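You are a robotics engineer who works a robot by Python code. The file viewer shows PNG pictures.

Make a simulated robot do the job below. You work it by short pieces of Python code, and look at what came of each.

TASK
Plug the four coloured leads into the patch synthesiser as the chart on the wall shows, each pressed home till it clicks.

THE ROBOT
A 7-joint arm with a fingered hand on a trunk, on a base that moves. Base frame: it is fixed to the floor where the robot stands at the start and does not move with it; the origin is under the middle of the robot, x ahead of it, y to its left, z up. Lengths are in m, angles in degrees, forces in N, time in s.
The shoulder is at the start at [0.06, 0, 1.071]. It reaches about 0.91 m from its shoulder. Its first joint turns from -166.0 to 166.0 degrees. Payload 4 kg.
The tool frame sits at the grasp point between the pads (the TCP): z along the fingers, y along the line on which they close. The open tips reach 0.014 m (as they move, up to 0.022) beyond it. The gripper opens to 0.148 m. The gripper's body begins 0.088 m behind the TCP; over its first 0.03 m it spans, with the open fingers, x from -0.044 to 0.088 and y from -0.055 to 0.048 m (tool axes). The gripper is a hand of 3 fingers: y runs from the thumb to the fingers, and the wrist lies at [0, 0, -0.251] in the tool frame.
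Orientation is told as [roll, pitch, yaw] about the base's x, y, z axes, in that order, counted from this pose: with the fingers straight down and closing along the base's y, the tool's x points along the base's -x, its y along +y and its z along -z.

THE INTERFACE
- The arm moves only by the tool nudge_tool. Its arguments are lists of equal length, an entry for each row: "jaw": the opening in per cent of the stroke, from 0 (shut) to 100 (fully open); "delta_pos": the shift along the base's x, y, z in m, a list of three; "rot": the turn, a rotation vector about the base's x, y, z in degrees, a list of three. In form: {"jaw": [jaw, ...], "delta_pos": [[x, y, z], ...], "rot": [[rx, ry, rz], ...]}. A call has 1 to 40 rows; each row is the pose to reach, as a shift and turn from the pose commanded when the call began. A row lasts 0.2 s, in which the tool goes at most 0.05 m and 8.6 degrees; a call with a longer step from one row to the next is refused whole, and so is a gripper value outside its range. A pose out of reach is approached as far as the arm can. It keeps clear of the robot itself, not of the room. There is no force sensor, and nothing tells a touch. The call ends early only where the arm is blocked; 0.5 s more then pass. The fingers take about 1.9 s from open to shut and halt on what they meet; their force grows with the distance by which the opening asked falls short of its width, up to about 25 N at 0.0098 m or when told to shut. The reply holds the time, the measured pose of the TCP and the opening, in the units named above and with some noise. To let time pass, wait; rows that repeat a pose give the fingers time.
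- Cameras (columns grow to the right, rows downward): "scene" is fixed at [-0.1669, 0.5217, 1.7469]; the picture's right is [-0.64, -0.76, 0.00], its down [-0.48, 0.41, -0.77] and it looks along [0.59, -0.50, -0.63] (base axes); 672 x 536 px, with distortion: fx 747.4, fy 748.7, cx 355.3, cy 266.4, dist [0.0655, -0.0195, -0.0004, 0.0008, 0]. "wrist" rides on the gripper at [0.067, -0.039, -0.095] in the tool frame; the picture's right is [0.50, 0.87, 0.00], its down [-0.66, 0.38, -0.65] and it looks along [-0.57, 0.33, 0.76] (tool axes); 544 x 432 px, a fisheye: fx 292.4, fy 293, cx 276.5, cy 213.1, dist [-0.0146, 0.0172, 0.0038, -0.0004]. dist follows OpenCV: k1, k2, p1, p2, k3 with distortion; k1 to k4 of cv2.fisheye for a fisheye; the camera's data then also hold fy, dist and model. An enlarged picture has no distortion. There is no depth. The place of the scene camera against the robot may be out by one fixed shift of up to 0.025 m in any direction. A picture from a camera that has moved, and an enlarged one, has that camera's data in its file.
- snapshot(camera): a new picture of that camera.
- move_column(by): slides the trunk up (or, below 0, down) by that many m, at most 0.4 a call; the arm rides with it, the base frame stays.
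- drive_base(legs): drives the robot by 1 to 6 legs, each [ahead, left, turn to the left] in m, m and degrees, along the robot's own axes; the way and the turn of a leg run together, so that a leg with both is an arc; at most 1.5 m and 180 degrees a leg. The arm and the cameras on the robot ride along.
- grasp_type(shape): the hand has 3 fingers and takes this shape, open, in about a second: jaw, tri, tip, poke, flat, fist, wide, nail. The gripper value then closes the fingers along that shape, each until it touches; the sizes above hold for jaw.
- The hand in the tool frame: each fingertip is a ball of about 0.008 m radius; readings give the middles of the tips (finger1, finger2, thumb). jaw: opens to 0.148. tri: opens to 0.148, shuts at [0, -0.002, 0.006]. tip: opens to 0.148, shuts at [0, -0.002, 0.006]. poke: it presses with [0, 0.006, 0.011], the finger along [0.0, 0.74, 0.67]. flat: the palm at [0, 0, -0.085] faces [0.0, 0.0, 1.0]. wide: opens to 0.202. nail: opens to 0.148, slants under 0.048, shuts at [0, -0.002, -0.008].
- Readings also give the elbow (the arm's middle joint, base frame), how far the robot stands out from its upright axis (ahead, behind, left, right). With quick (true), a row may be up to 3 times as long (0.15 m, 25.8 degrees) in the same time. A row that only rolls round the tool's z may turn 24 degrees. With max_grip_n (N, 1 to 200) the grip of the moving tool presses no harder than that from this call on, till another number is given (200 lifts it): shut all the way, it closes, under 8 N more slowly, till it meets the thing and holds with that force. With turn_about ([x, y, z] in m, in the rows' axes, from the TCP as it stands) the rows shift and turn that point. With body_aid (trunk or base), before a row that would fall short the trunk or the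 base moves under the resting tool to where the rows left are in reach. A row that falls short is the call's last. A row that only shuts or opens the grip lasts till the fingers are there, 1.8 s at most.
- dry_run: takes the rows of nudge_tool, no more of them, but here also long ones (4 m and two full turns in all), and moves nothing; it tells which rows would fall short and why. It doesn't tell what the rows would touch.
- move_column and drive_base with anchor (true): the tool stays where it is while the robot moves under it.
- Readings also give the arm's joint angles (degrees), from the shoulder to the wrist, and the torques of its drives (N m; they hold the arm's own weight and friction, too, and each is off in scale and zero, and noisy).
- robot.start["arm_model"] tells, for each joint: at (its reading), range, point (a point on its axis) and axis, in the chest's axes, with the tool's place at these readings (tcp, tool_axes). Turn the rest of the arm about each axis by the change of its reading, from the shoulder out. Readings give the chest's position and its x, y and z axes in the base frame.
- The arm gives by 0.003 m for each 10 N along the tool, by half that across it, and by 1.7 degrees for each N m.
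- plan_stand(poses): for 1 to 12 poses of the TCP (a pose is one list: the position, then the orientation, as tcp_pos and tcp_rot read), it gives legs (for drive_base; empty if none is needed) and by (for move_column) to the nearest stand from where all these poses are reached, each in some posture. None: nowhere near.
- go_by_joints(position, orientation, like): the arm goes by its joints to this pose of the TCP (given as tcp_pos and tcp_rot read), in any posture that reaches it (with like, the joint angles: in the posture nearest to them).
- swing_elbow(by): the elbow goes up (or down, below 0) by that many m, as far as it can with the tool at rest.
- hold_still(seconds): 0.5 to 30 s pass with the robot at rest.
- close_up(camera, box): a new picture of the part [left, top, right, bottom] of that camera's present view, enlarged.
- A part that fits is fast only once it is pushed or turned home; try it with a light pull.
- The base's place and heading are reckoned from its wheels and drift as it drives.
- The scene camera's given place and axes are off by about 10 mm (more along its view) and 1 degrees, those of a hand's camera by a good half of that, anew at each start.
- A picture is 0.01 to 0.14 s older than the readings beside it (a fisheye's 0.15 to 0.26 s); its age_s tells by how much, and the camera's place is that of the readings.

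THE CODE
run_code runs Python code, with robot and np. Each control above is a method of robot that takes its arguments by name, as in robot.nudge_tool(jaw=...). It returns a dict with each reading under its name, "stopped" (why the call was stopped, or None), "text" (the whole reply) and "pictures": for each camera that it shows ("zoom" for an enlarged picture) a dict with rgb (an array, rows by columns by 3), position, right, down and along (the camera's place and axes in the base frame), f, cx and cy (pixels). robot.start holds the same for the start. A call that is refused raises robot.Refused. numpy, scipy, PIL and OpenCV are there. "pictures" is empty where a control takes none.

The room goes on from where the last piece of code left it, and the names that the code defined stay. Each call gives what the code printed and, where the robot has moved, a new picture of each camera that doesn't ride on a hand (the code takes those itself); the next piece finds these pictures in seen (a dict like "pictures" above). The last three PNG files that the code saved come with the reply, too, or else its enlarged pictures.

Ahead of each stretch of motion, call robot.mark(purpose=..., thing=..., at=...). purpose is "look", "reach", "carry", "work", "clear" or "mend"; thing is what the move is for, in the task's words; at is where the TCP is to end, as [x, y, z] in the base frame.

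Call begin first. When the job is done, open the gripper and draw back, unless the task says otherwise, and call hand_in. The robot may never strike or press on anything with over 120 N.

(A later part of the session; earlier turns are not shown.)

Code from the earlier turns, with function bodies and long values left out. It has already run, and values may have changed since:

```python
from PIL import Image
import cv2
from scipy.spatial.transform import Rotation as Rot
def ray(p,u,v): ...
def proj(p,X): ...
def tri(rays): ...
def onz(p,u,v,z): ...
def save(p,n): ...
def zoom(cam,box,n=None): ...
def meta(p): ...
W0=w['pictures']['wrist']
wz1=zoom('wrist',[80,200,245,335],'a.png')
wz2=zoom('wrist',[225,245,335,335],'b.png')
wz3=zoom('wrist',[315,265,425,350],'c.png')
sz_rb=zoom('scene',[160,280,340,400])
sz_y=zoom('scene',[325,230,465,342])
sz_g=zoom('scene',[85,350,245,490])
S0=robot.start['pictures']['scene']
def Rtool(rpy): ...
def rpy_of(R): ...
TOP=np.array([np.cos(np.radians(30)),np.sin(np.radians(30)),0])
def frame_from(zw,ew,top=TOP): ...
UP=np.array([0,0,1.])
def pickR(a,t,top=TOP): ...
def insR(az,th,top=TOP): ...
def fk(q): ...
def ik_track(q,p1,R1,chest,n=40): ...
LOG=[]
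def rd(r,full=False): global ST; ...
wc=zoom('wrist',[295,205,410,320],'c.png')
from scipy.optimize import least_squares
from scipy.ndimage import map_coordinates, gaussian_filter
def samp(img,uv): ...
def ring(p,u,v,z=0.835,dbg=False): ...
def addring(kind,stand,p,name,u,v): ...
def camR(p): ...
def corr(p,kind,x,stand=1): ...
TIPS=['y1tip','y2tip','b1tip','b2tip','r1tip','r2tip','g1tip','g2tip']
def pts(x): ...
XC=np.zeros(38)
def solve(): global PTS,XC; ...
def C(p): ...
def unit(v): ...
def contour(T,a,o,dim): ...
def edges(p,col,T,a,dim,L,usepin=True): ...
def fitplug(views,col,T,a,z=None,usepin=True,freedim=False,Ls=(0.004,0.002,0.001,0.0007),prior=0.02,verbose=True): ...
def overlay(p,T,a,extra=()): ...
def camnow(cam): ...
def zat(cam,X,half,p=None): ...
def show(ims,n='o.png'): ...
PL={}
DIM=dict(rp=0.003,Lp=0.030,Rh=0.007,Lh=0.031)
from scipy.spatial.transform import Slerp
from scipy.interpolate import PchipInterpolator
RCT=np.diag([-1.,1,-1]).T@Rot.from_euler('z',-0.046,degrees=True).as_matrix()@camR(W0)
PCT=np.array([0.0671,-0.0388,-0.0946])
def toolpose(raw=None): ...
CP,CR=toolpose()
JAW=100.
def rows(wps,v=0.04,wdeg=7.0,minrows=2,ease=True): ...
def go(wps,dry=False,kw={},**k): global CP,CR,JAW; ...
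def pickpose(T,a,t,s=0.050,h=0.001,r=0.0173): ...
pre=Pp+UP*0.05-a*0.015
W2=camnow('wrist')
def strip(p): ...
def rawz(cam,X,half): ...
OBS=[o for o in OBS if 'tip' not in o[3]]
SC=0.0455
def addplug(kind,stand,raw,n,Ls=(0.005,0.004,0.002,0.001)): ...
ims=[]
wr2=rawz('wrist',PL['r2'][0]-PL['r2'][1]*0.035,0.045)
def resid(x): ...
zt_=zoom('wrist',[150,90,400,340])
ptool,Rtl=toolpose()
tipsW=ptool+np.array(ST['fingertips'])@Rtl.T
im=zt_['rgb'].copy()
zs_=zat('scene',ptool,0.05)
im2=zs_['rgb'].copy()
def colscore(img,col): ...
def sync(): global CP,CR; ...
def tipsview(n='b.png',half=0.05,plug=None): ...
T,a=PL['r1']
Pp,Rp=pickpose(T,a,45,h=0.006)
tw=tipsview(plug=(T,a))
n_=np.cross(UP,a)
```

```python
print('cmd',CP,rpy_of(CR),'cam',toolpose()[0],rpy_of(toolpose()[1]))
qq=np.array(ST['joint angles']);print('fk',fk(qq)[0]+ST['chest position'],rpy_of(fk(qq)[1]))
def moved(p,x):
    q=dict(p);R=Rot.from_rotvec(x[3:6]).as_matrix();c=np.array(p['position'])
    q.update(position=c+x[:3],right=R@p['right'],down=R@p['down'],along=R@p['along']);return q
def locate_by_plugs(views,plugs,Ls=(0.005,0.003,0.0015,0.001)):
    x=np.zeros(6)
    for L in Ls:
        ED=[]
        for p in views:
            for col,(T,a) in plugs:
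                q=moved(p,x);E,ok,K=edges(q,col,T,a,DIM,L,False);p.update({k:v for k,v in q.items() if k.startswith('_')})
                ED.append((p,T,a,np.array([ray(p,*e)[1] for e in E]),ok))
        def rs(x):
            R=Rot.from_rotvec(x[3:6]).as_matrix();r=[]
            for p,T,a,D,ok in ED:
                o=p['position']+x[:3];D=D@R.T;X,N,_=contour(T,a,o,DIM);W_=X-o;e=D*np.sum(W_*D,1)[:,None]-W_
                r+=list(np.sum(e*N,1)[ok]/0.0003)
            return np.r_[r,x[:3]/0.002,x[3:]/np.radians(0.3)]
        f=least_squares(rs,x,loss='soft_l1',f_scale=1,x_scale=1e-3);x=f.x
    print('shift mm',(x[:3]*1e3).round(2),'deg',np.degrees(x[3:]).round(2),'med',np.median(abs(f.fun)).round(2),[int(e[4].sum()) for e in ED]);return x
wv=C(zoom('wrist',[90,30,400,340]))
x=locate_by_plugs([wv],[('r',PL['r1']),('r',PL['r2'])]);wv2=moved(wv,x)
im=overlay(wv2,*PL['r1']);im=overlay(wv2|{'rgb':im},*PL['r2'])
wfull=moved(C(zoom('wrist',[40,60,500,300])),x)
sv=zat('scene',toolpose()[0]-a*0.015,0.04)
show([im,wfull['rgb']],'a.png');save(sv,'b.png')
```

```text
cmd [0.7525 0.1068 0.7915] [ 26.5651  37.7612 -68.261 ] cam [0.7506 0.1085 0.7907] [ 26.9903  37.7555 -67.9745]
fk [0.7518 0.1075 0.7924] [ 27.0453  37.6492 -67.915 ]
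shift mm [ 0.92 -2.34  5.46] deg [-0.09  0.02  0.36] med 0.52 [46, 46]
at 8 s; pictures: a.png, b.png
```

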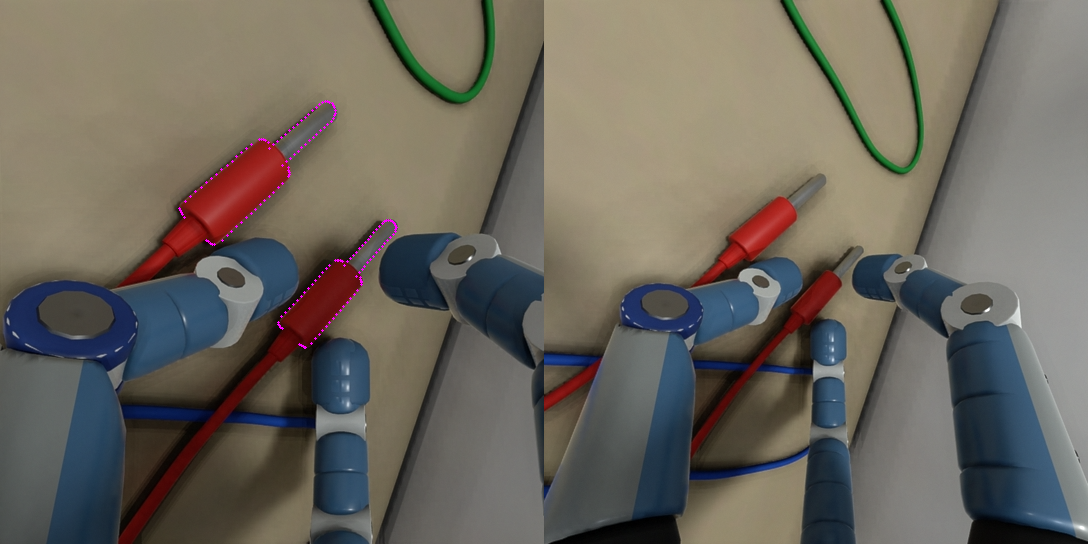

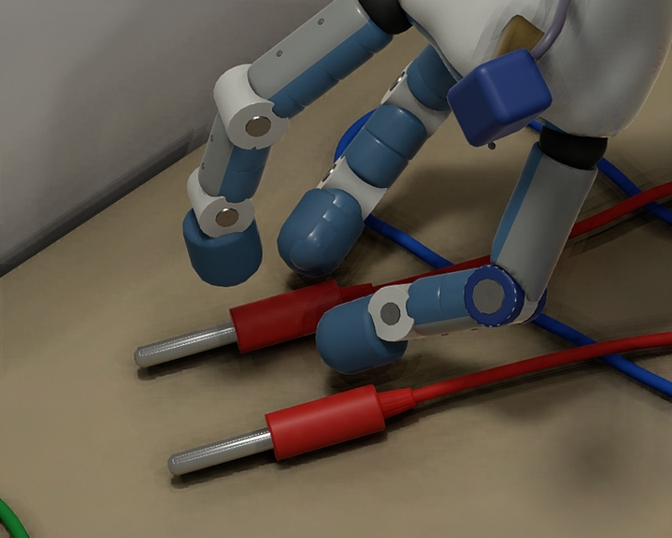

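```python
T,a=PL['r1'];n_=np.cross(UP,a)
def rel(X): return np.array([(X-T)@a,(X-T)@n_,(X-T)[2]])
caps={'f1':((413,270),(224,253)),'f2':((341,366),(310,245)),'th':((267,268),(350,341)),'f1d':((461,256),(227,216)),'thd':((229,278),(390,313)),'thm':((77,316),(488,296))}
for k,(uw,us) in caps.items():
    X,e=tri([ray(wv2,*uw),ray(sv,*us)]);print(k,rel(X),np.round(e,4))
def uncorr_obs(p,kind,name,u,v,rawpose):
    q=strip(p);q.update({k:rawpose[k] for k in('position','right','down','along')});OBS.append((kind,1,q,name,u,v))
RAW3=robot.snapshot(camera='wrist')['pictures']['wrist']
TP3=toolpose(RAW3);FT3=np.array(ST['fingertips'])
VIS=[] # (toolview key, tip index, kind, pic, u, v)
for n in('r1','r2'):
    Tn,an=PL[n];u,v=proj(wv2,Tn-an*SC)[0];uncorr_obs(wv,'w',n+'tip',u,v,RAW3)
for i,k in enumerate(['f1','f2','th']):
    uw,us=caps[k]
    VIS.append((strip(RAW3),FT3[i],'w',strip(wv)|{k:RAW3[k] for k in('position','right','down','along')},*uw))
    VIS.append((strip(RAW3),FT3[i],'s',strip(sv)|{k:S0[k] for k in('position','right','down','along')},*us))
def key(p): return tuple(np.round(p['position'],4))
def solve2():
    global XC,PTS,VX
    keys=sorted({key(o[2]) for o in OBS if o[0]=='w'})
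    def rs(x):
        D=pts(x);r=[];vx={k:x[39+6*i:45+6*i] for i,k in enumerate(keys)}
        for kind,stand,p,n,u,v in OBS:
            q=corr(p,kind,x,stand)
            if kind=='w': q=moved(q,vx[key(p)])
            o,d=ray(q,u,v);r+=list(np.cross(D[n]-o,d)/(0.0004 if 'tip' in n else 0.00015))
        for raw,ft,kind,p,u,v in VIS:
            pt,Rt=toolpose(moved(raw,vx[key(raw)]));rad=unit([ft[0],ft[1],0])
            X=pt+Rt@(ft+rad*x[38]-np.array([0,0,0.7*x[38]]))
            q=corr(p,kind,x)
            if kind=='w': q=moved(q,vx[key(p)])
            o,d=ray(q,u,v);r+=list(np.cross(X-o,d)/0.001)
        r+=list(x[:3]/0.018)+list(x[3:6]/np.radians(0.7))+list(x[6:9]/0.004)+list(x[9:12]/np.radians(0.45))+list(x[12:14]/0.004)+[x[14]/np.radians(0.4),(x[38]-0.0015)/0.0015]
        for k in keys: r+=list(vx[k][:3]/0.001)+list(vx[k][3:]/np.radians(0.2))
        return np.array(r)
    f=least_squares(rs,np.r_[XC[:38],0,np.zeros(6*len(keys))],x_scale=1e-3,loss='soft_l1',f_scale=2,max_nfev=12);XC=f.x[:38];PTS=pts(XC)
    VX={k:f.x[39+6*i:45+6*i] for i,k in enumerate(keys)}
    sd=np.sqrt(np.diag(np.linalg.inv(f.jac.T@f.jac)))
    print('rms',np.sqrt(np.mean(f.fun**2)).round(2),'\nscene',XC[:3],np.degrees(XC[3:6]),'\nwrist',XC[6:9],np.degrees(XC[9:12]),'sd',sd[6:9],np.degrees(sd[9:12]),'\nbase',XC[12:15],'\ngrid',XC[15:22],'sd',sd[15:22],'cap',f.x[38])
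    for k in keys: print(np.array(k),(VX[k][:3]*1e3).round(1),np.degrees(VX[k][3:]).round(2))
solve2()
def refitPL():
    for n in PL:
        T,a=PL[n];T=PTS[n+'tip']+a*SC;z_={'y':sz_y,'r':sz_rb,'b':sz_rb,'g':sz_g}[n[0]]
        PL[n]=fitplug([C(z_)],n[0],T,a,z=XC[21],usepin=False,Ls=(0.002,0.001),verbose=False)
refitPL();T,a=PL['r1'];print(PL['r1'])
pt,Rt=toolpose(moved(RAW3,VX[key(RAW3)]));print(pt,rpy_of(Rt),[rel(pt+Rt@f_) for f_ in FT3])
```

```text
f1 [-0.0311  0.0062  0.0375] [0.0001 0.0001]
f2 [-0.0578 -0.0187  0.0087] [0.0004 0.0004]
th [-0.0582  0.0292  0.0127] [0.001 0.001]
f1d [-0.0335  0.0146  0.0588] [0.0002 0.0002]
thd [-0.0709  0.0389  0.0274] [0.0002 0.0002]
thm [-0.0968  0.056   0.04  ] [0.0001 0.0001]
rms 0.37 
scene [0.0112 0.0056 0.0266] [-0.4362 -0.5441  0.578 ] 
wrist [0.0018 0.0025 0.0036] [ 0.1214 -0.7491  0.3335] sd [0.0007 0.0007 0.0024] [0.1694 0.1978 0.1957] 
base [-0.0025 -0.0006 -0.004 ] 
grid [ 0.7973 -0.2759  0.8177  0.1281  0.0541  0.0582  0.7693] sd [0.0014 0.0012 0.0016 0.003  0.0002 0.0002 0.0016] cap 0.0025881089655322353
[ 0.1914 -0.2596  1.1445] [-0.1 -0.   0.5] [-0.    0.05 -0.02]
[ 0.3947 -0.2909  1.0856] [ 0.3 -0.3 -0.9] [-0.07 -0.07 -0.13]
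[0.673  0.0791 0.928 ] [-0.7  0.4 -0. ] [0.05 0.07 0.03]
[0.6742 0.0908 0.8845] [ 0.6 -0.1  0.4] [ 0.02 -0.06 -0.01]
(array([0.7717, 0.1565, 0.7693]), array([0.2996, 0.9541, 0.    ]))
[0.7513 0.1085 0.7912] [ 27.0681  37.7468 -67.9383] [array([-0.0314,  0.0057,  0.0339]), array([-0.0559, -0.0148,  0.0099]), array([-0.0562,  0.0245,  0.0092])]
at 8 s; pictures: none, as the robot has not moved
```

```python
n_=np.cross(UP,a)
P1=CP+a*0.006-n_*0.0048-UP*0.007
go([(P1,CR,19),(P1-UP*0.0018,CR,12)],v=0.005)
r=rd(robot.nudge_tool(jaw=[0],delta_pos=[[0,0,0]],rot=[[0,0,0]]));JAW=0
print(r['joint torques'])
tw=tipsview(plug=None,half=0.04);print([rel(x) for x in tw])
```

```text
t 8.8 stop None tcp [0.7574, 0.1093, 0.7829] [27.0, 37.6, -68.1] w 0.0202 q [-7.6, 44.4, -14.0, 109.4, 83.1, 53.0, -83.7] tips [[0.0133, 0.0083, 0.0051], [-0.0126, 0.0079, 0.005], [0.0002, -0.0161, 0.0054]]
rows 3 err mm [-1.8 -0.7 -0.2] deg [ 0.13 -0.33 -0.03] tq [0.06, -15.21, -1.07, -3.57, 0.4, 0.6, 0.02] chest [0.2061, -0.0305, 1.0122]
t 10.6 stop None tcp [0.7569, 0.1104, 0.7835] [27.0, 37.6, -68.1] w 0.0109 q [-7.6, 44.4, -14.0, 109.4, 83.1, 53.0, -83.7] tips [[0.0008, -0.0003, 0.003], [-0.0102, 0.0056, 0.0039], [0.0001, -0.0122, 0.0045]]
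[0.37, -14.21, -1.39, -3.09, 0.12, 0.36, 0.04]
tipsW [[0.7579, 0.1131, 0.7822], [0.7668, 0.1061, 0.777], [0.7473, 0.1127, 0.7765]]
[array([-0.0456,  0.0002,  0.0129]), array([-0.0496, -0.0105,  0.0077]), array([-0.0491,  0.0101,  0.0071])]
at 11 s; pictures: scene, b.png
```

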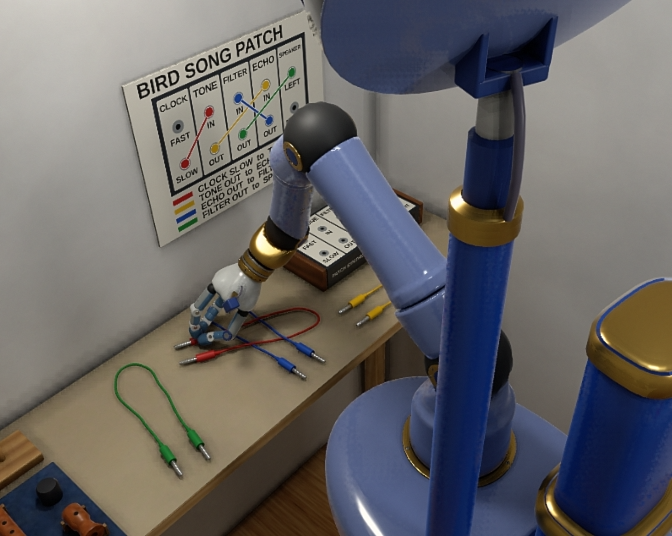

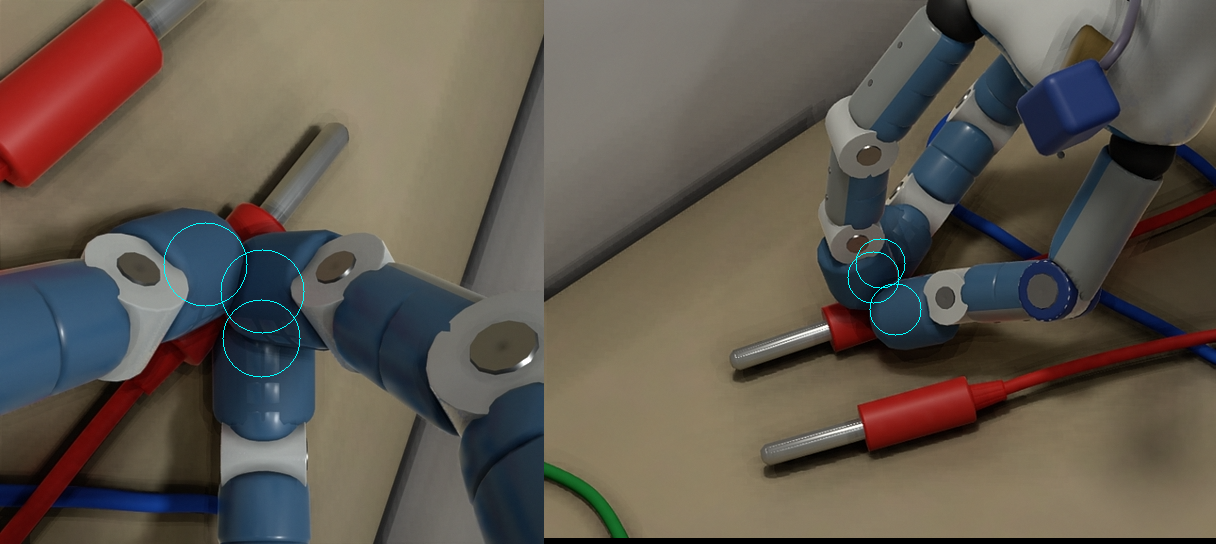

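```python
T,a=PL['r1']
sv4=zat('scene',T-a*0.035,0.03);wv4=C(zoom('wrist',[90,30,400,340]))
x=locate_by_plugs([wv4],[('r',PL['r2'])]);wv4=moved(wv4,x)
show([overlay(wv4,T,a),overlay(sv4,T,a)],'a.png')
RAW4=robot.snapshot(camera='wrist')['pictures']['wrist']
pt,Rt=toolpose(moved(RAW4,x));print(pt,CP,[rel(pt+Rt@f_) for f_ in np.array(ST['fingertips'])])
```

```text
shift mm [0.47 1.29 0.33] deg [ 0.   -0.01  1.  ] med 0.62 [47]
[0.7577 0.1131 0.7842] [0.7589 0.1111 0.7827] [array([-0.0431,  0.0011,  0.0131]), array([-0.0469, -0.0096,  0.0079]), array([-0.0468,  0.0109,  0.0074])]
at 11 s; pictures: a.png
```

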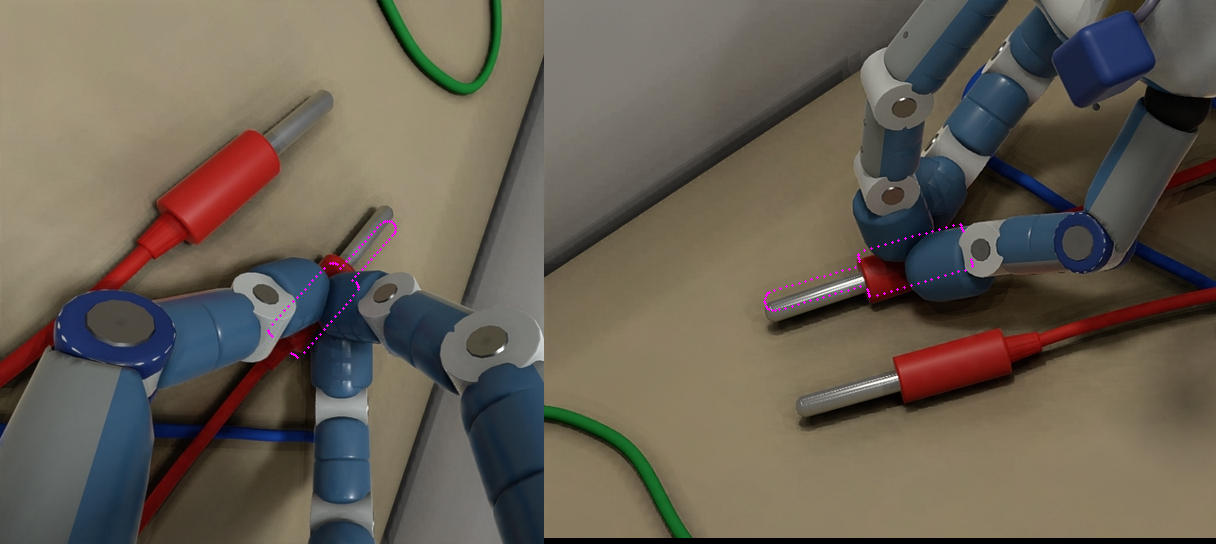

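```python
def edges(p,col,T,a,dim,L,usepin=True):
    X,N,K=contour(T,a,p['position'],dim)
    if '_cs'+col not in p: p['_cs'+col]=gaussian_filter(colscore(p['rgb'],col),0.8);p['_g']=gaussian_filter(p['rgb'].astype(float),(0.8,0.8,0))
    ts=np.linspace(-L,L,41);uv=proj(p,(X[:,None]+N[:,None]*ts[None,:,None]).reshape(-1,3)).reshape(len(X),-1,2)
    cs=samp(p['_cs'+col],uv);I=samp(p['_g'],uv);H,Wd=p['rgb'].shape[:2]
    E=[];ok=[]
    for i in range(len(X)):
        good=(uv[i].min()>1 and uv[i,:,0].max()<Wd-2 and uv[i,:,1].max()<H-2)
        Io=I[i,-4:].mean(0);finger=(Io[2]>Io[0]*1.35 and Io[1]>Io[0]*1.15)
        if K[i]<2:
            G=-np.gradient(cs[i]);good&=cs[i,:6].mean()>0.6 and cs[i,-6:].mean()<0.4 and not finger
            k=int(np.argmin(abs(cs[i]-0.5)-G))
        else:
            good&=usepin and cs[i].max()<0.5 and not finger
            ch=I[i]/(I[i].sum(1,keepdims=True)+6);lg=np.log(I[i].sum(1)+10)
            G=np.linalg.norm(np.gradient(ch,axis=0),axis=1)*12+0.35*abs(np.gradient(lg))*(1 if PINLUM else 0.3)
            k=int(np.argmax(G*np.exp(-0.5*(ts/(L*1.0))**2)));good&=G[k]*40/(2*L)*0.0003>0.04
        E.append(uv[i,k]);ok.append(good)
    return np.array(E),np.array(ok),K
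PINLUM=False
X1,e=tri([ray(wv4,385,214),ray(sv4,232,311)]);print(rel(X1),e)
X2,e=tri([ray(wv4,345,264),ray(sv4,322,285)]);print(rel(X2),e)
a4=unit(X1-X2);T4,a4=fitplug([wv4,sv4],'r',X1+a4*0.003,a4,Ls=(0.002,0.0015,0.001))
show([overlay(wv4,T4,a4),overlay(sv4,T4,a4)],'a.png')
for f_ in np.array(ST['fingertips']):
    X=pt+Rt@f_-T4;b=np.cross(UP,a4);print(X@a4,X@b,X@np.cross(a4,b),np.linalg.norm(np.cross(X,a4)))
```

```text
[-0.0022  0.0061  0.0017] [np.float64(0.0002360582752435581), np.float64(0.00023605827524344586)]
[-0.0287  0.0059  0.0029] [np.float64(0.0013223765333956088), np.float64(0.0013223765333958656)]
r T [0.7658 0.1588 0.7707] a [0.2259 0.974  0.0185] n [[4, 8, 26, 11], [7, 10, 28, 11]] medres 0.86 
-0.0435957087432116 -0.001875389914685084 0.012508516046248523 0.012650498880705586
-0.048320490304591235 -0.012250457376942955 0.007350201499842038 0.014288786288046128
-0.046664198427695154 0.008246205749565074 0.00681279419641371 0.010698292028860442
at 11 s; pictures: a.png
```

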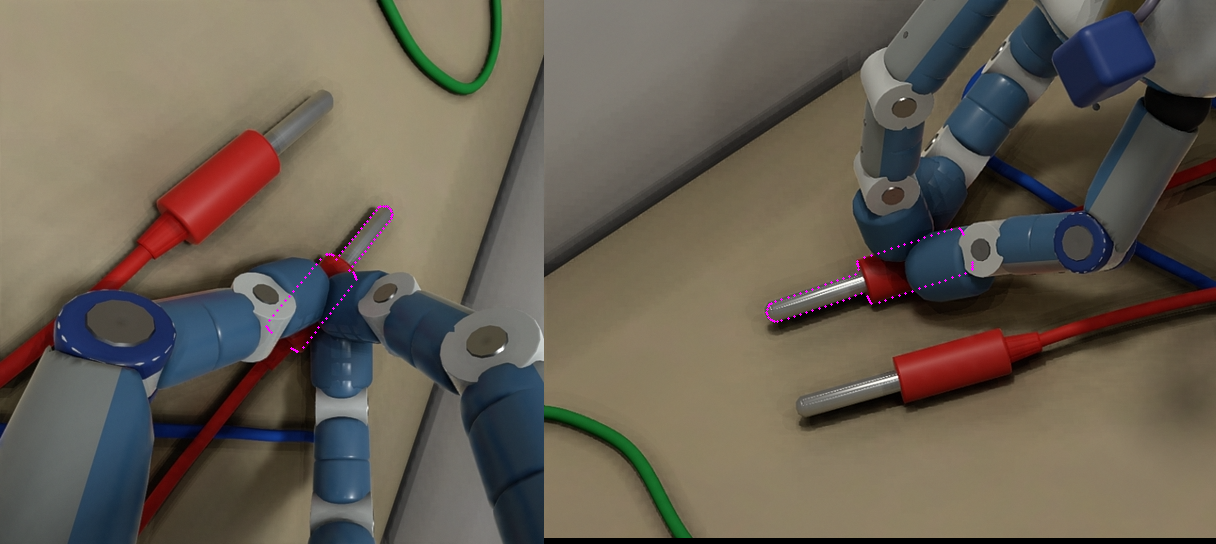

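```python
robot.mark(purpose='mend',thing='red lead, first plug',at=(CP-a*0.004-UP*0.005).tolist())
P0=CP.copy()
r=rd(robot.nudge_tool(jaw=[16],delta_pos=[[0,0,0]],rot=[[0,0,0]]));JAW=16
go([(P0-a*0.004-UP*0.003,CR,16),(P0-a*0.005-UP*0.005,CR,11),(P0-a*0.005-UP*0.0055,CR,5),(P0-a*0.005-UP*0.0055,CR,5)],v=0.003,minrows=5,ease=False)
tw=tipsview(plug=None,half=0.04);print([rel(x) for x in tw])
```

```text
t 11.8 stop None tcp [0.7574, 0.1117, 0.7836] [27.0, 37.6, -68.1] w 0.0226 q [-7.6, 44.4, -14.0, 109.4, 83.1, 53.0, -83.7] tips [[0.0173, 0.0094, 0.0062], [-0.0168, 0.0102, 0.0058], [-0.0007, -0.0197, 0.006]]
t 13.5 stop None tcp [0.7559, 0.1054, 0.78] [27.3, 37.7, -68.0] w 0.0165 q [-7.8, 45.0, -15.0, 109.6, 83.8, 53.9, -84.8] tips [[0.0029, 0.0009, -0.0008], [-0.0054, 0.0081, 0.0022], [0.0, -0.0098, 0.0036]]
rows 5 err mm [-2.6  0.1  2.7] deg [ 0.18 -0.45 -0.03] tq [0.0, -11.82, -1.36, -2.84, -0.11, -0.36, 0.05] chest [0.2057, -0.0306, 1.012]
tipsW [[0.7546, 0.108, 0.7826], [0.7644, 0.1045, 0.778], [0.7464, 0.1081, 0.7738]]
[array([-0.0514,  0.0018,  0.0132]), array([-0.0518, -0.0086,  0.0086]), array([-0.0538,  0.0096,  0.0045])]
at 13 s; pictures: scene, b.png
```

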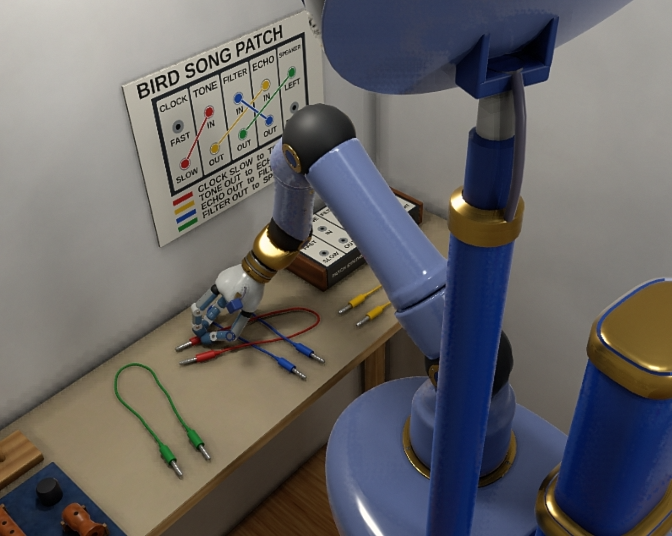

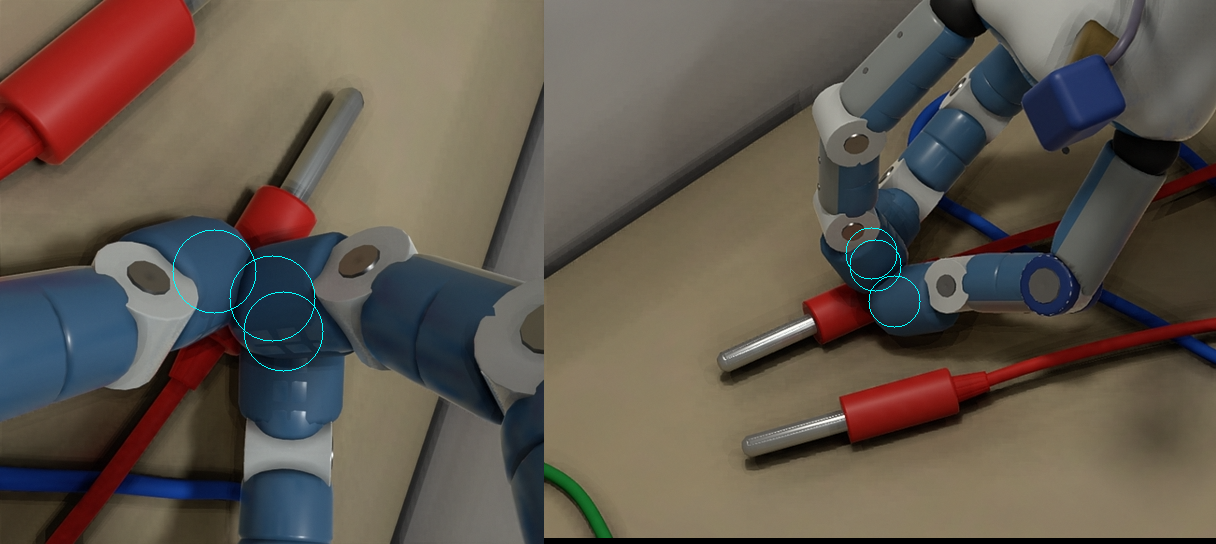

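```python
go([(P0-a*0.005+UP*0.001,CR,19)],v=0.005,minrows=3)
sv5=zat('scene',T-a*0.035,0.03);wv5=C(zoom('wrist',[90,30,400,340]))
T5,a5=fitplug([sv5],'r',T4+n_*0.005,unit(a+n_*0.2),z=XC[21],Ls=(0.005,0.004,0.002,0.0015,0.001))
show([overlay(wv5,T5,a5),overlay(sv5,T5,a5)],'a.png')
```

```text
t 14.6 stop None tcp [0.7562, 0.1063, 0.7846] [27.0, 37.7, -68.1] w 0.0248 q [-8.0, 44.2, -15.2, 109.7, 83.1, 54.0, -83.9] tips [[0.0153, 0.0077, 0.0043], [-0.014, 0.011, 0.0047], [0.0, -0.0182, 0.005]]
rows 3 err mm [-1.6  0.3  1.8] deg [ 0.05 -0.38  0.05] tq [0.25, -14.32, -1.1, -3.6, 0.48, 0.63, 0.03] chest [0.2061, -0.0304, 1.012]
r T [0.7648 0.1587 0.7693] a [0.163  0.9866 0.    ] n [[19, 14, 28, 11]] medres 1.05
at 15 s; pictures: scene, a.png
```

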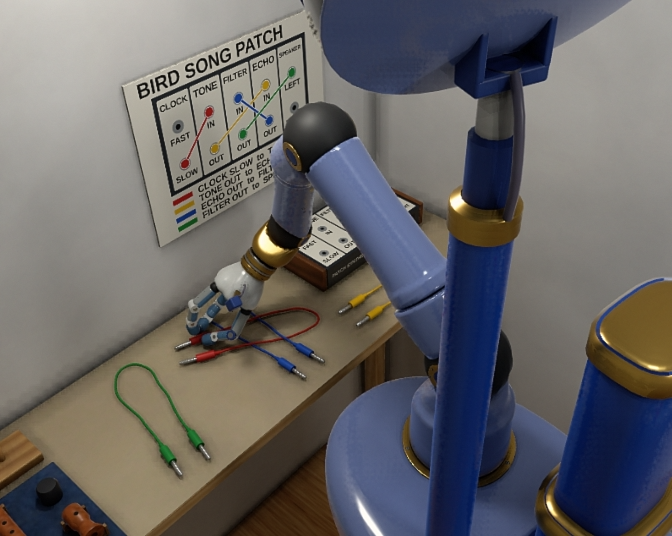

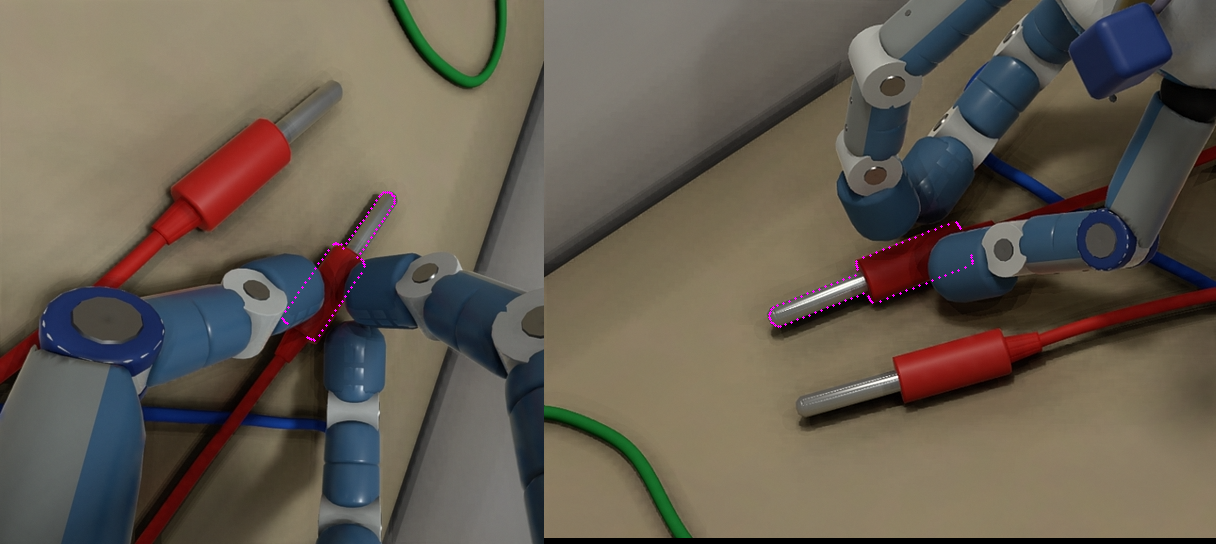

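```python
T,a=T5,a5;n_=np.cross(UP,a);PL['r1']=(T,a)
Rn=Rot.from_euler('z',8,degrees=True).as_matrix()@CR
P1=CP+np.array([0.0005,0.001,0]);P1[2]=0.7812
go([(P1,Rn,17)],v=0.003,minrows=2)
r=rd(robot.nudge_tool(jaw=[0],delta_pos=[[0,0,0]],rot=[[0,0,0]],max_grip_n=6));JAW=0
print(r['joint torques'])
tw=tipsview(plug=None,half=0.04);print([rel(x) for x in tw])
```

```text
t 15.4 stop None tcp [0.7565, 0.1065, 0.782] [27.1, 37.7, -59.8] w 0.026 q [-7.4, 47.1, -15.5, 103.7, 75.7, 58.8, -83.2] tips [[0.0179, 0.0107, 0.0049], [-0.0172, 0.0102, 0.0058], [0.0001, -0.0197, 0.0061]]
rows 2 err mm [-1.4 -1.1 -0. ] deg [ 0.03 -0.33  0.12] tq [0.22, -15.15, -1.19, -4.32, 0.46, 0.69, 0.1] chest [0.2062, -0.0304, 1.012]
t 16.5 stop None tcp [0.7566, 0.1068, 0.7822] [27.0, 37.6, -59.9] w 0.0115 q [-7.4, 47.1, -15.5, 103.7, 75.8, 58.8, -83.2] tips [[0.0102, 0.006, 0.0066], [-0.013, 0.0093, 0.0057], [-0.0003, -0.0144, 0.0063]]
[0.22, -14.82, -1.34, -3.86, 0.46, 0.55, 0.03]
tipsW [[0.7587, 0.1193, 0.7852], [0.7708, 0.1035, 0.7728], [0.7443, 0.1077, 0.7716]]
[array([-0.0398, -0.0004,  0.0158]), array([-0.0535, -0.0149,  0.0035]), array([-0.0536,  0.0119,  0.0023])]
at 17 s; pictures: scene, b.png
```

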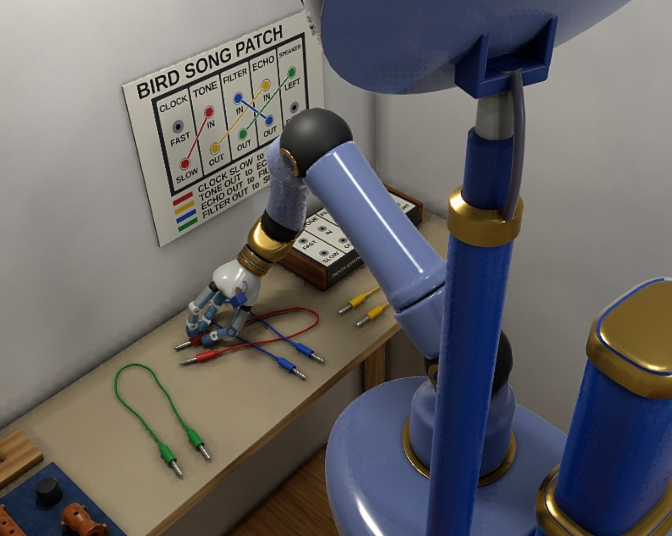

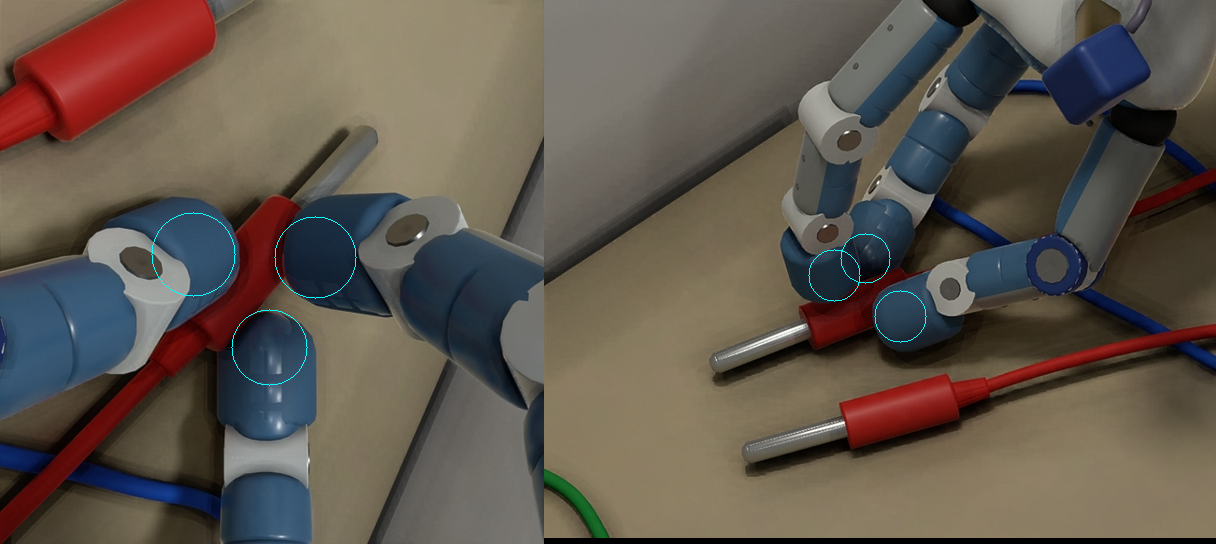

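```python
robot.mark(purpose='carry',thing='red lead, first plug',at=[0.814,-0.218,0.9])
go([(CP+UP*0.04-a*0.005,CR,0)],v=0.009)
tw=tipsview(plug=None,half=0.05)
```

```text
t 18.1 stop None tcp [0.7558, 0.1009, 0.8224] [27.0, 37.6, -59.9] w 0.0 q [-7.7, 41.9, -16.8, 104.5, 72.0, 60.6, -78.7] tips [[0.0048, 0.0037, 0.0072], [-0.0071, 0.0044, 0.0068], [0.0, -0.0072, 0.0057]]
rows 6 err mm [-1.8  0.3  0.9] deg [ 0.04 -0.37  0.23] tq [0.15, -14.65, -1.46, -4.16, 0.5, 0.67, 0.05] chest [0.2061, -0.0305, 1.012]
tipsW [[0.7576, 0.1117, 0.8213], [0.7629, 0.1035, 0.8146], [0.7494, 0.1051, 0.8155]]
at 18 s; pictures: scene, b.png
```

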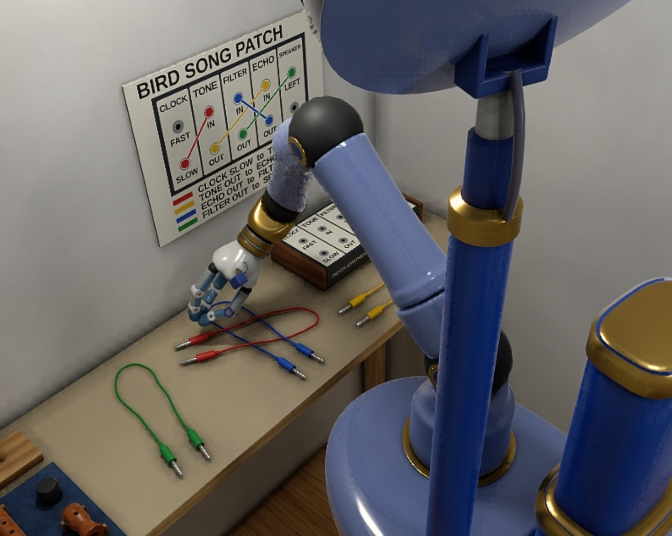

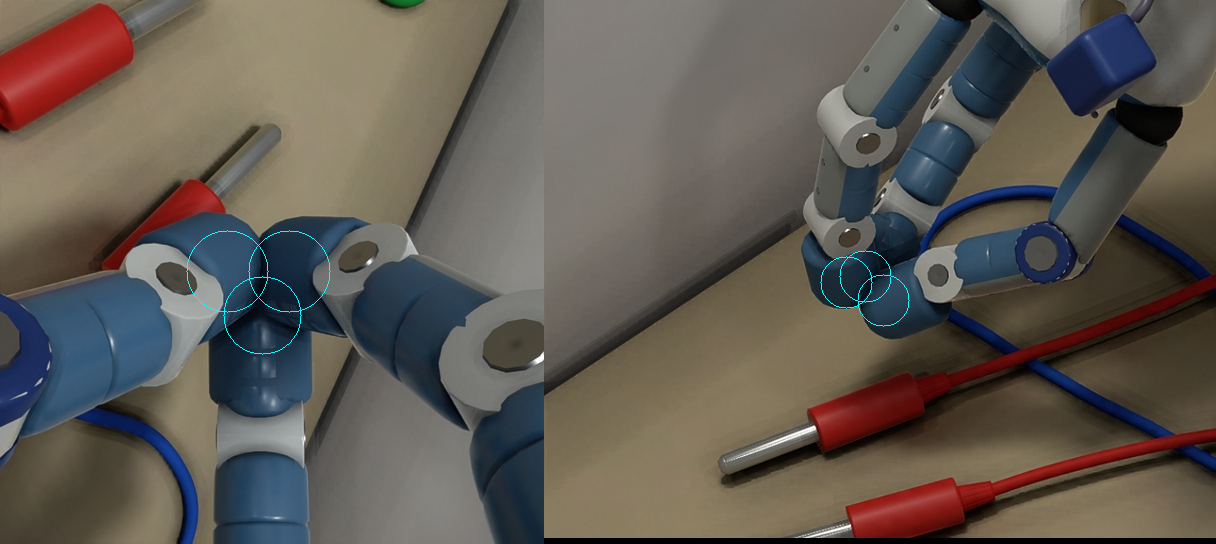

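```python
sv6=zat('scene',T-a*0.035,0.03)
T6,a6=fitplug([sv6],'r',T,a,z=XC[21],Ls=(0.005,0.004,0.002,0.0015,0.001));print('moved',T6-T,a6-a)
T,a=T6,a6;n_=np.cross(UP,a);PL['r1']=(T,a)
print('mean err',np.mean([p for p,R,r in LOG[-1:]],0)-CP)
Pp,Rp=pickpose(T,a,47,s=0.050,h=0.0025,r=0.0157)
Pp=Pp-np.array([-0.0015,0.0,0.0008]);print(Pp)
robot.mark(purpose='mend',thing='red lead, first plug',at=Pp.tolist())
go([(Pp+UP*0.025,Rp,19),(Pp+UP*0.001,Rp,19)],v=0.01,kw=dict(max_grip_n=200))
go([(Pp,Rp,12),(Pp,Rp,8),(Pp,Rp,8)],v=0.01,minrows=5,ease=False)
tw=tipsview(plug=None,half=0.04);print([rel(x) for x in tw])
```

```text
r T [0.7658 0.159  0.7693] a [0.1878 0.9822 0.    ] n [[28, 17, 28, 11]] medres 1.0 
moved [0.001  0.0003 0.    ] [ 0.0247 -0.0044  0.    ]
mean err [-0.0018  0.0003  0.0009]
[0.7581 0.1109 0.7809]
t 19.8 stop None tcp [0.7566, 0.1115, 0.7819] [28.8, 38.8, -60.0] w 0.0284 q [-6.8, 47.2, -14.8, 104.6, 78.3, 59.0, -84.8] tips [[0.019, 0.0112, 0.0056], [-0.0191, 0.0108, 0.0064], [0.0, -0.0212, 0.0059]]
rows 6 err mm [-1.1  0.3  0.2] deg [-0.16 -0.48  0.31] tq [0.03, -15.73, -1.29, -3.6, 0.42, 0.58, 0.08] chest [0.2061, -0.0316, 1.0114]
t 22.1 stop None tcp [0.7557, 0.11, 0.7833] [28.8, 38.8, -60.0] w 0.0145 q [-6.7, 47.2, -14.8, 104.7, 78.2, 59.0, -84.9] tips [[0.0052, 0.0018, 0.001], [-0.0064, 0.0069, 0.003], [0.0005, -0.011, 0.0027]]
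rows 5 err mm [-1.6 -0.8  1.1] deg [-0.15 -0.46  0.27] tq [-0.19, -14.45, -1.12, -3.5, 0.32, 0.42, 0.04] chest [0.2059, -0.0318, 1.0114]
tipsW [[0.7563, 0.1146, 0.7852], [0.7657, 0.1091, 0.7785], [0.7467, 0.1103, 0.7764]]
[array([-0.0455,  0.001 ,  0.0159]), array([-0.0491, -0.0093,  0.0092]), array([-0.0514,  0.0096,  0.007 ])]
at 22 s; pictures: scene, b.png
```

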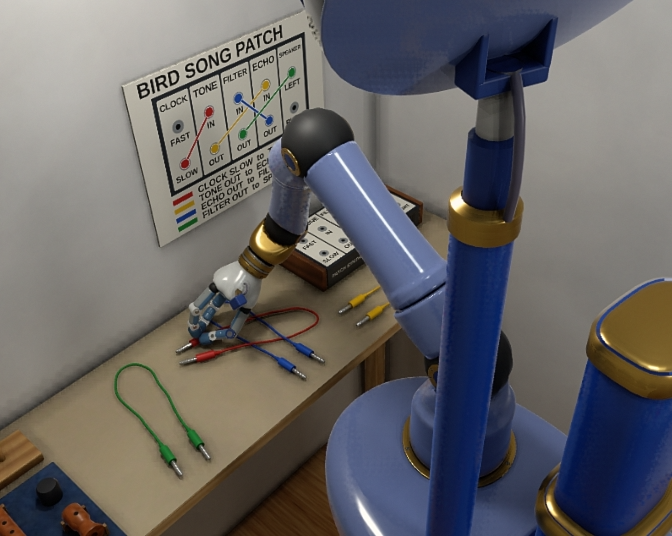

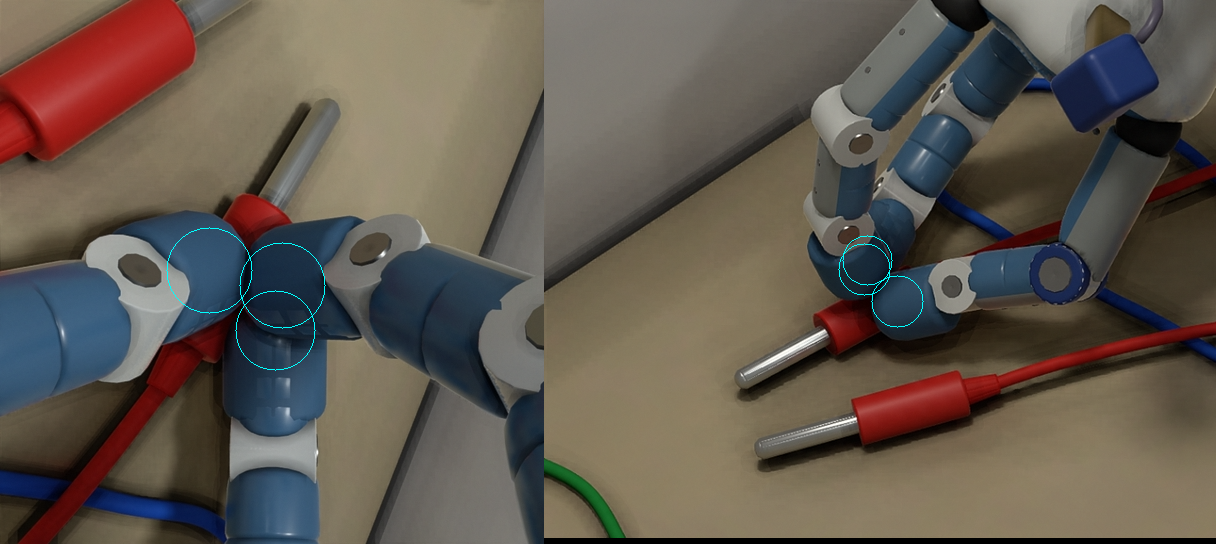

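```python
sv7=zat('scene',T-a*0.035,0.03);wv7=C(zoom('wrist',[90,30,400,340]))
x=locate_by_plugs([wv7],[('r',PL['r2'])]);wv7=moved(wv7,x)
T7,a7=fitplug([sv7],'r',T+n_*0.012,unit(a+n_*0.25),z=XC[21],Ls=(0.005,0.004,0.002,0.0015,0.001))
T8,a8=fitplug([sv7,wv7],'r',T7,a7,Ls=(0.002,0.0015,0.001))
show([overlay(wv7,T7,a7),overlay(sv7,T7,a7)],'a.png')
im=zoom('scene',[180,290,250,346])['rgb'];Image.fromarray(np.clip((im/255.)**0.6*255,0,255).astype(np.uint8)).save('b.png')
im=zoom('wrist',[215,140,325,250])['rgb'];Image.fromarray(np.clip((im/255.)**0.6*255,0,255).astype(np.uint8)).save('c.png')
```

```text
shift mm [0.98 1.14 0.9 ] deg [-0.02 -0.02  1.09] med 0.57 [47]
r T [0.7554 0.1611 0.7693] a [0.0007 1.     0.    ] n [[11, 10, 27, 11]] medres 1.21 
r T [0.7541 0.1613 0.7706] a [-0.0213  0.9996  0.0184] n [[11, 10, 27, 11], [5, 9, 26, 11]] medres 0.87
at 22 s; pictures: a.png, b.png, c.png
```

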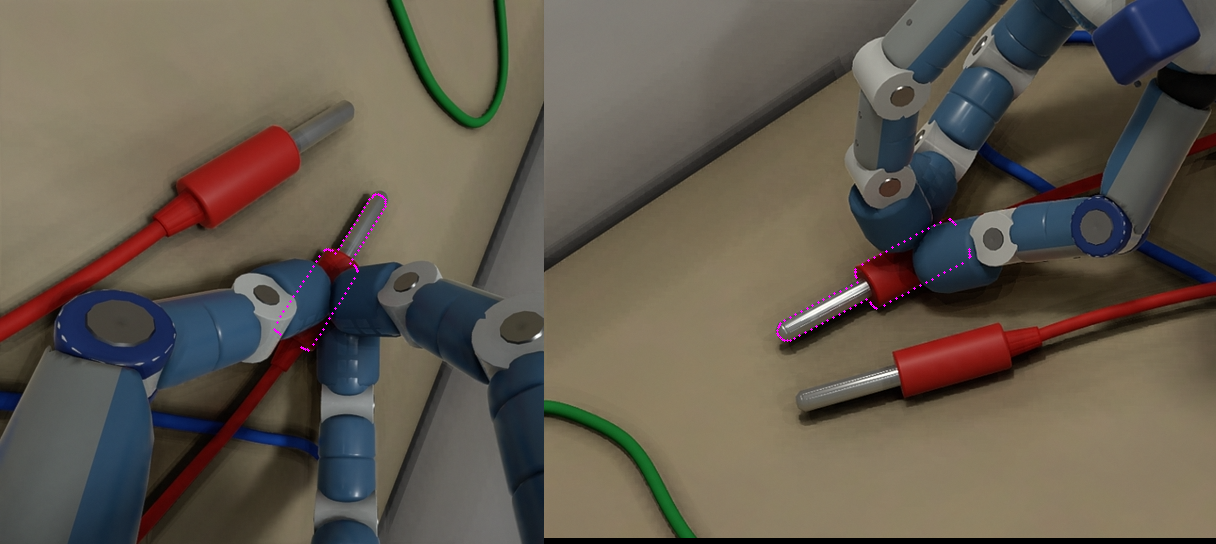

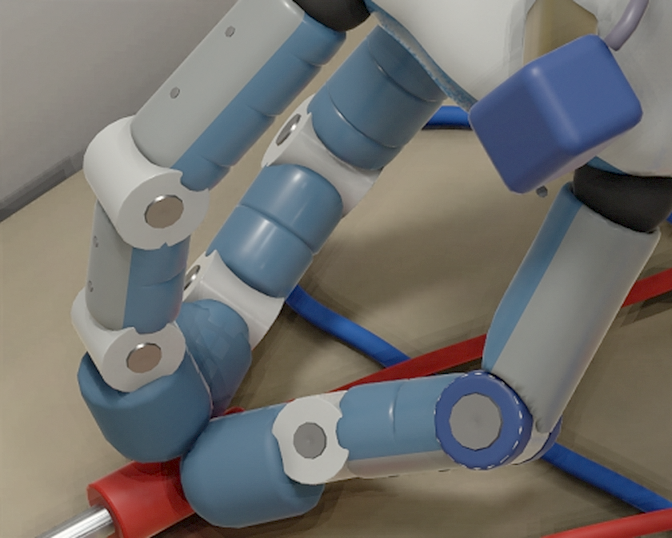

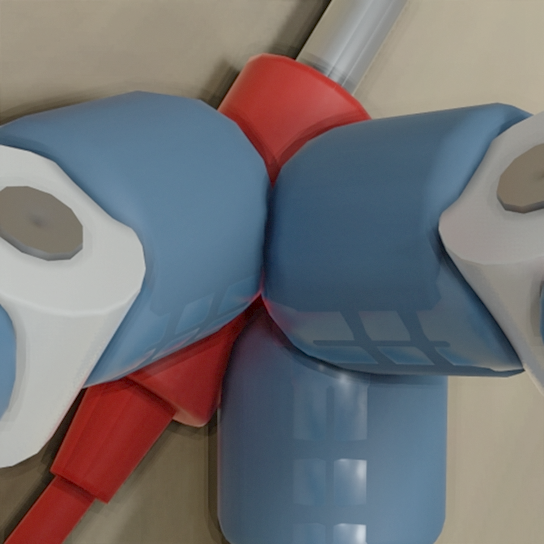

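```python
r=rd(robot.nudge_tool(jaw=[18],delta_pos=[[0,0,0]],rot=[[0,0,0]]));JAW=18
sv7=zat('scene',T7-a7*0.035,0.03)
T,a=fitplug([sv7],'r',T7,a7,z=XC[21],Ls=(0.004,0.002,0.0015,0.001));n_=np.cross(UP,a);PL['r1']=(T,a)
ah=Rot.from_euler('z',-4,degrees=True).apply(a)
Q=T-a*0.050
Pp,Rp=pickpose(Q+ah*0.05,ah,47,s=0.050,h=0.0015,r=0.0157)
Pp=Pp-np.array([-0.0015,0.0,0.0008]);print(Pp,CP)
go([(Pp+UP*0.001,Rp,17)],v=0.004,minrows=2)
tw=tipsview('a.png',plug=(T,a),half=0.04);print([rel(x) for x in tw])
```

```text
t 23.0 stop None tcp [0.756, 0.1105, 0.7828] [28.8, 38.8, -60.0] w 0.0261 q [-6.7, 47.3, -14.8, 104.7, 78.3, 59.0, -84.9] tips [[0.0178, 0.0102, 0.0065], [-0.0192, 0.0112, 0.0052], [-0.0003, -0.0215, 0.0062]]
r T [0.7583 0.1608 0.7693] a [0.0725 0.9974 0.    ] n [[22, 15, 28, 11]] medres 0.99 
[0.7563 0.1119 0.7799] [0.7581 0.1109 0.7809]
t 23.9 stop None tcp [0.755, 0.1106, 0.7825] [28.6, 38.9, -57.4] w 0.026 q [-6.7, 48.0, -14.9, 103.2, 76.0, 60.5, -84.8] tips [[0.0178, 0.0102, 0.0065], [-0.0192, 0.0112, 0.0052], [-0.0003, -0.0215, 0.0062]]
rows 2 err mm [-1.8 -0.1  1. ] deg [-0.1  -0.45  0.35] tq [-0.02, -14.68, -1.29, -3.82, 0.38, 0.44, 0.04] chest [0.206, -0.0317, 1.0114]
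tipsW [[0.7569, 0.1304, 0.7925], [0.7732, 0.1055, 0.7704], [0.7359, 0.1114, 0.7695]]
[array([-0.0304, -0.0008,  0.0231]), array([-0.0541, -0.0189,  0.0011]), array([-0.051 ,  0.0188,  0.0001])]
at 24 s; pictures: scene, a.png
```

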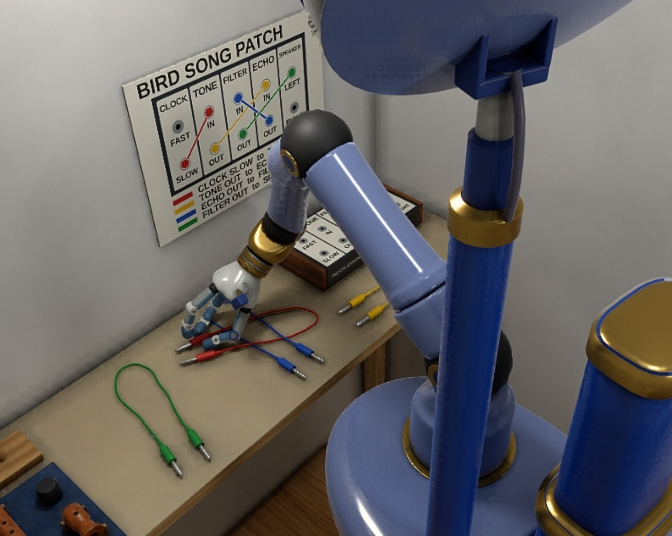

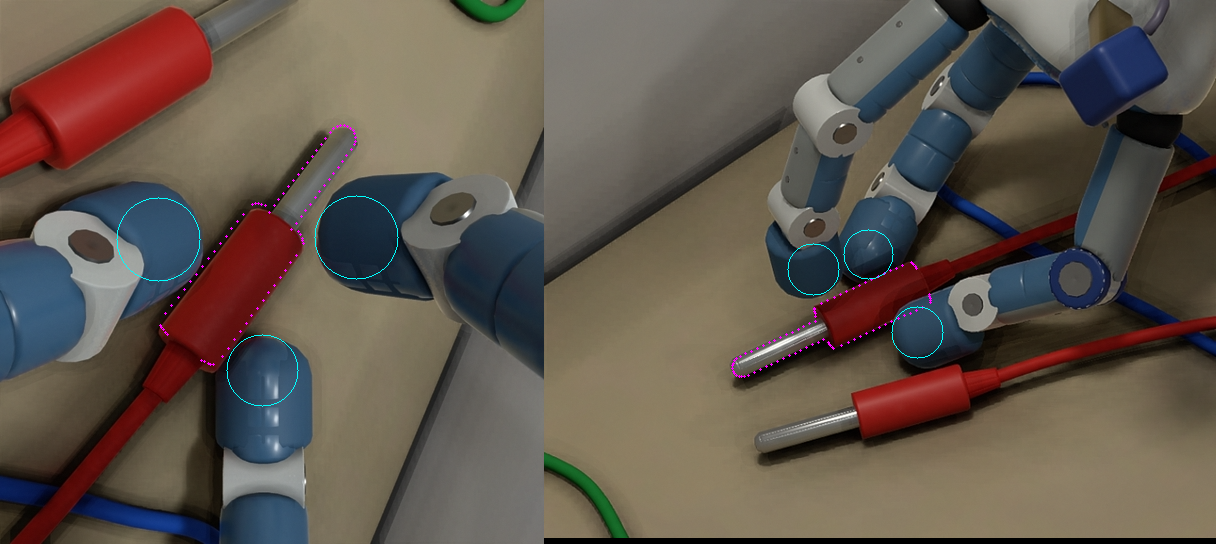

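```python
P0=CP.copy()
r=rd(robot.nudge_tool(jaw=[12,9,9,9],delta_pos=[[0,0,0],[0,0,-0.0007],[0,0,-0.0015],[0,0,-0.0015]],rot=[[0,0,0]]*4,max_grip_n=3));JAW=9;CP=P0-UP*0.0015
print(r['joint torques'])
tw=tipsview('a.png',plug=(T,a),half=0.04);print([rel(x) for x in tw])
```

```text
t 25.8 stop None tcp [0.7547, 0.1126, 0.7805] [28.6, 38.9, -57.4] w 0.0172 q [-6.6, 48.1, -14.8, 103.1, 76.1, 60.4, -85.0] tips [[0.011, 0.0056, 0.0034], [-0.0115, 0.0066, 0.0049], [-0.0009, -0.0151, 0.0051]]
[0.02, -15.18, -1.28, -3.82, 0.39, 0.57, 0.02]
tipsW [[0.7562, 0.1218, 0.7875], [0.7667, 0.1084, 0.7728], [0.7427, 0.1107, 0.7712]]
[array([-0.039 , -0.0008,  0.0182]), array([-0.0517, -0.0122,  0.0034]), array([-0.0511,  0.0119,  0.0019])]
at 26 s; pictures: scene, a.png
```

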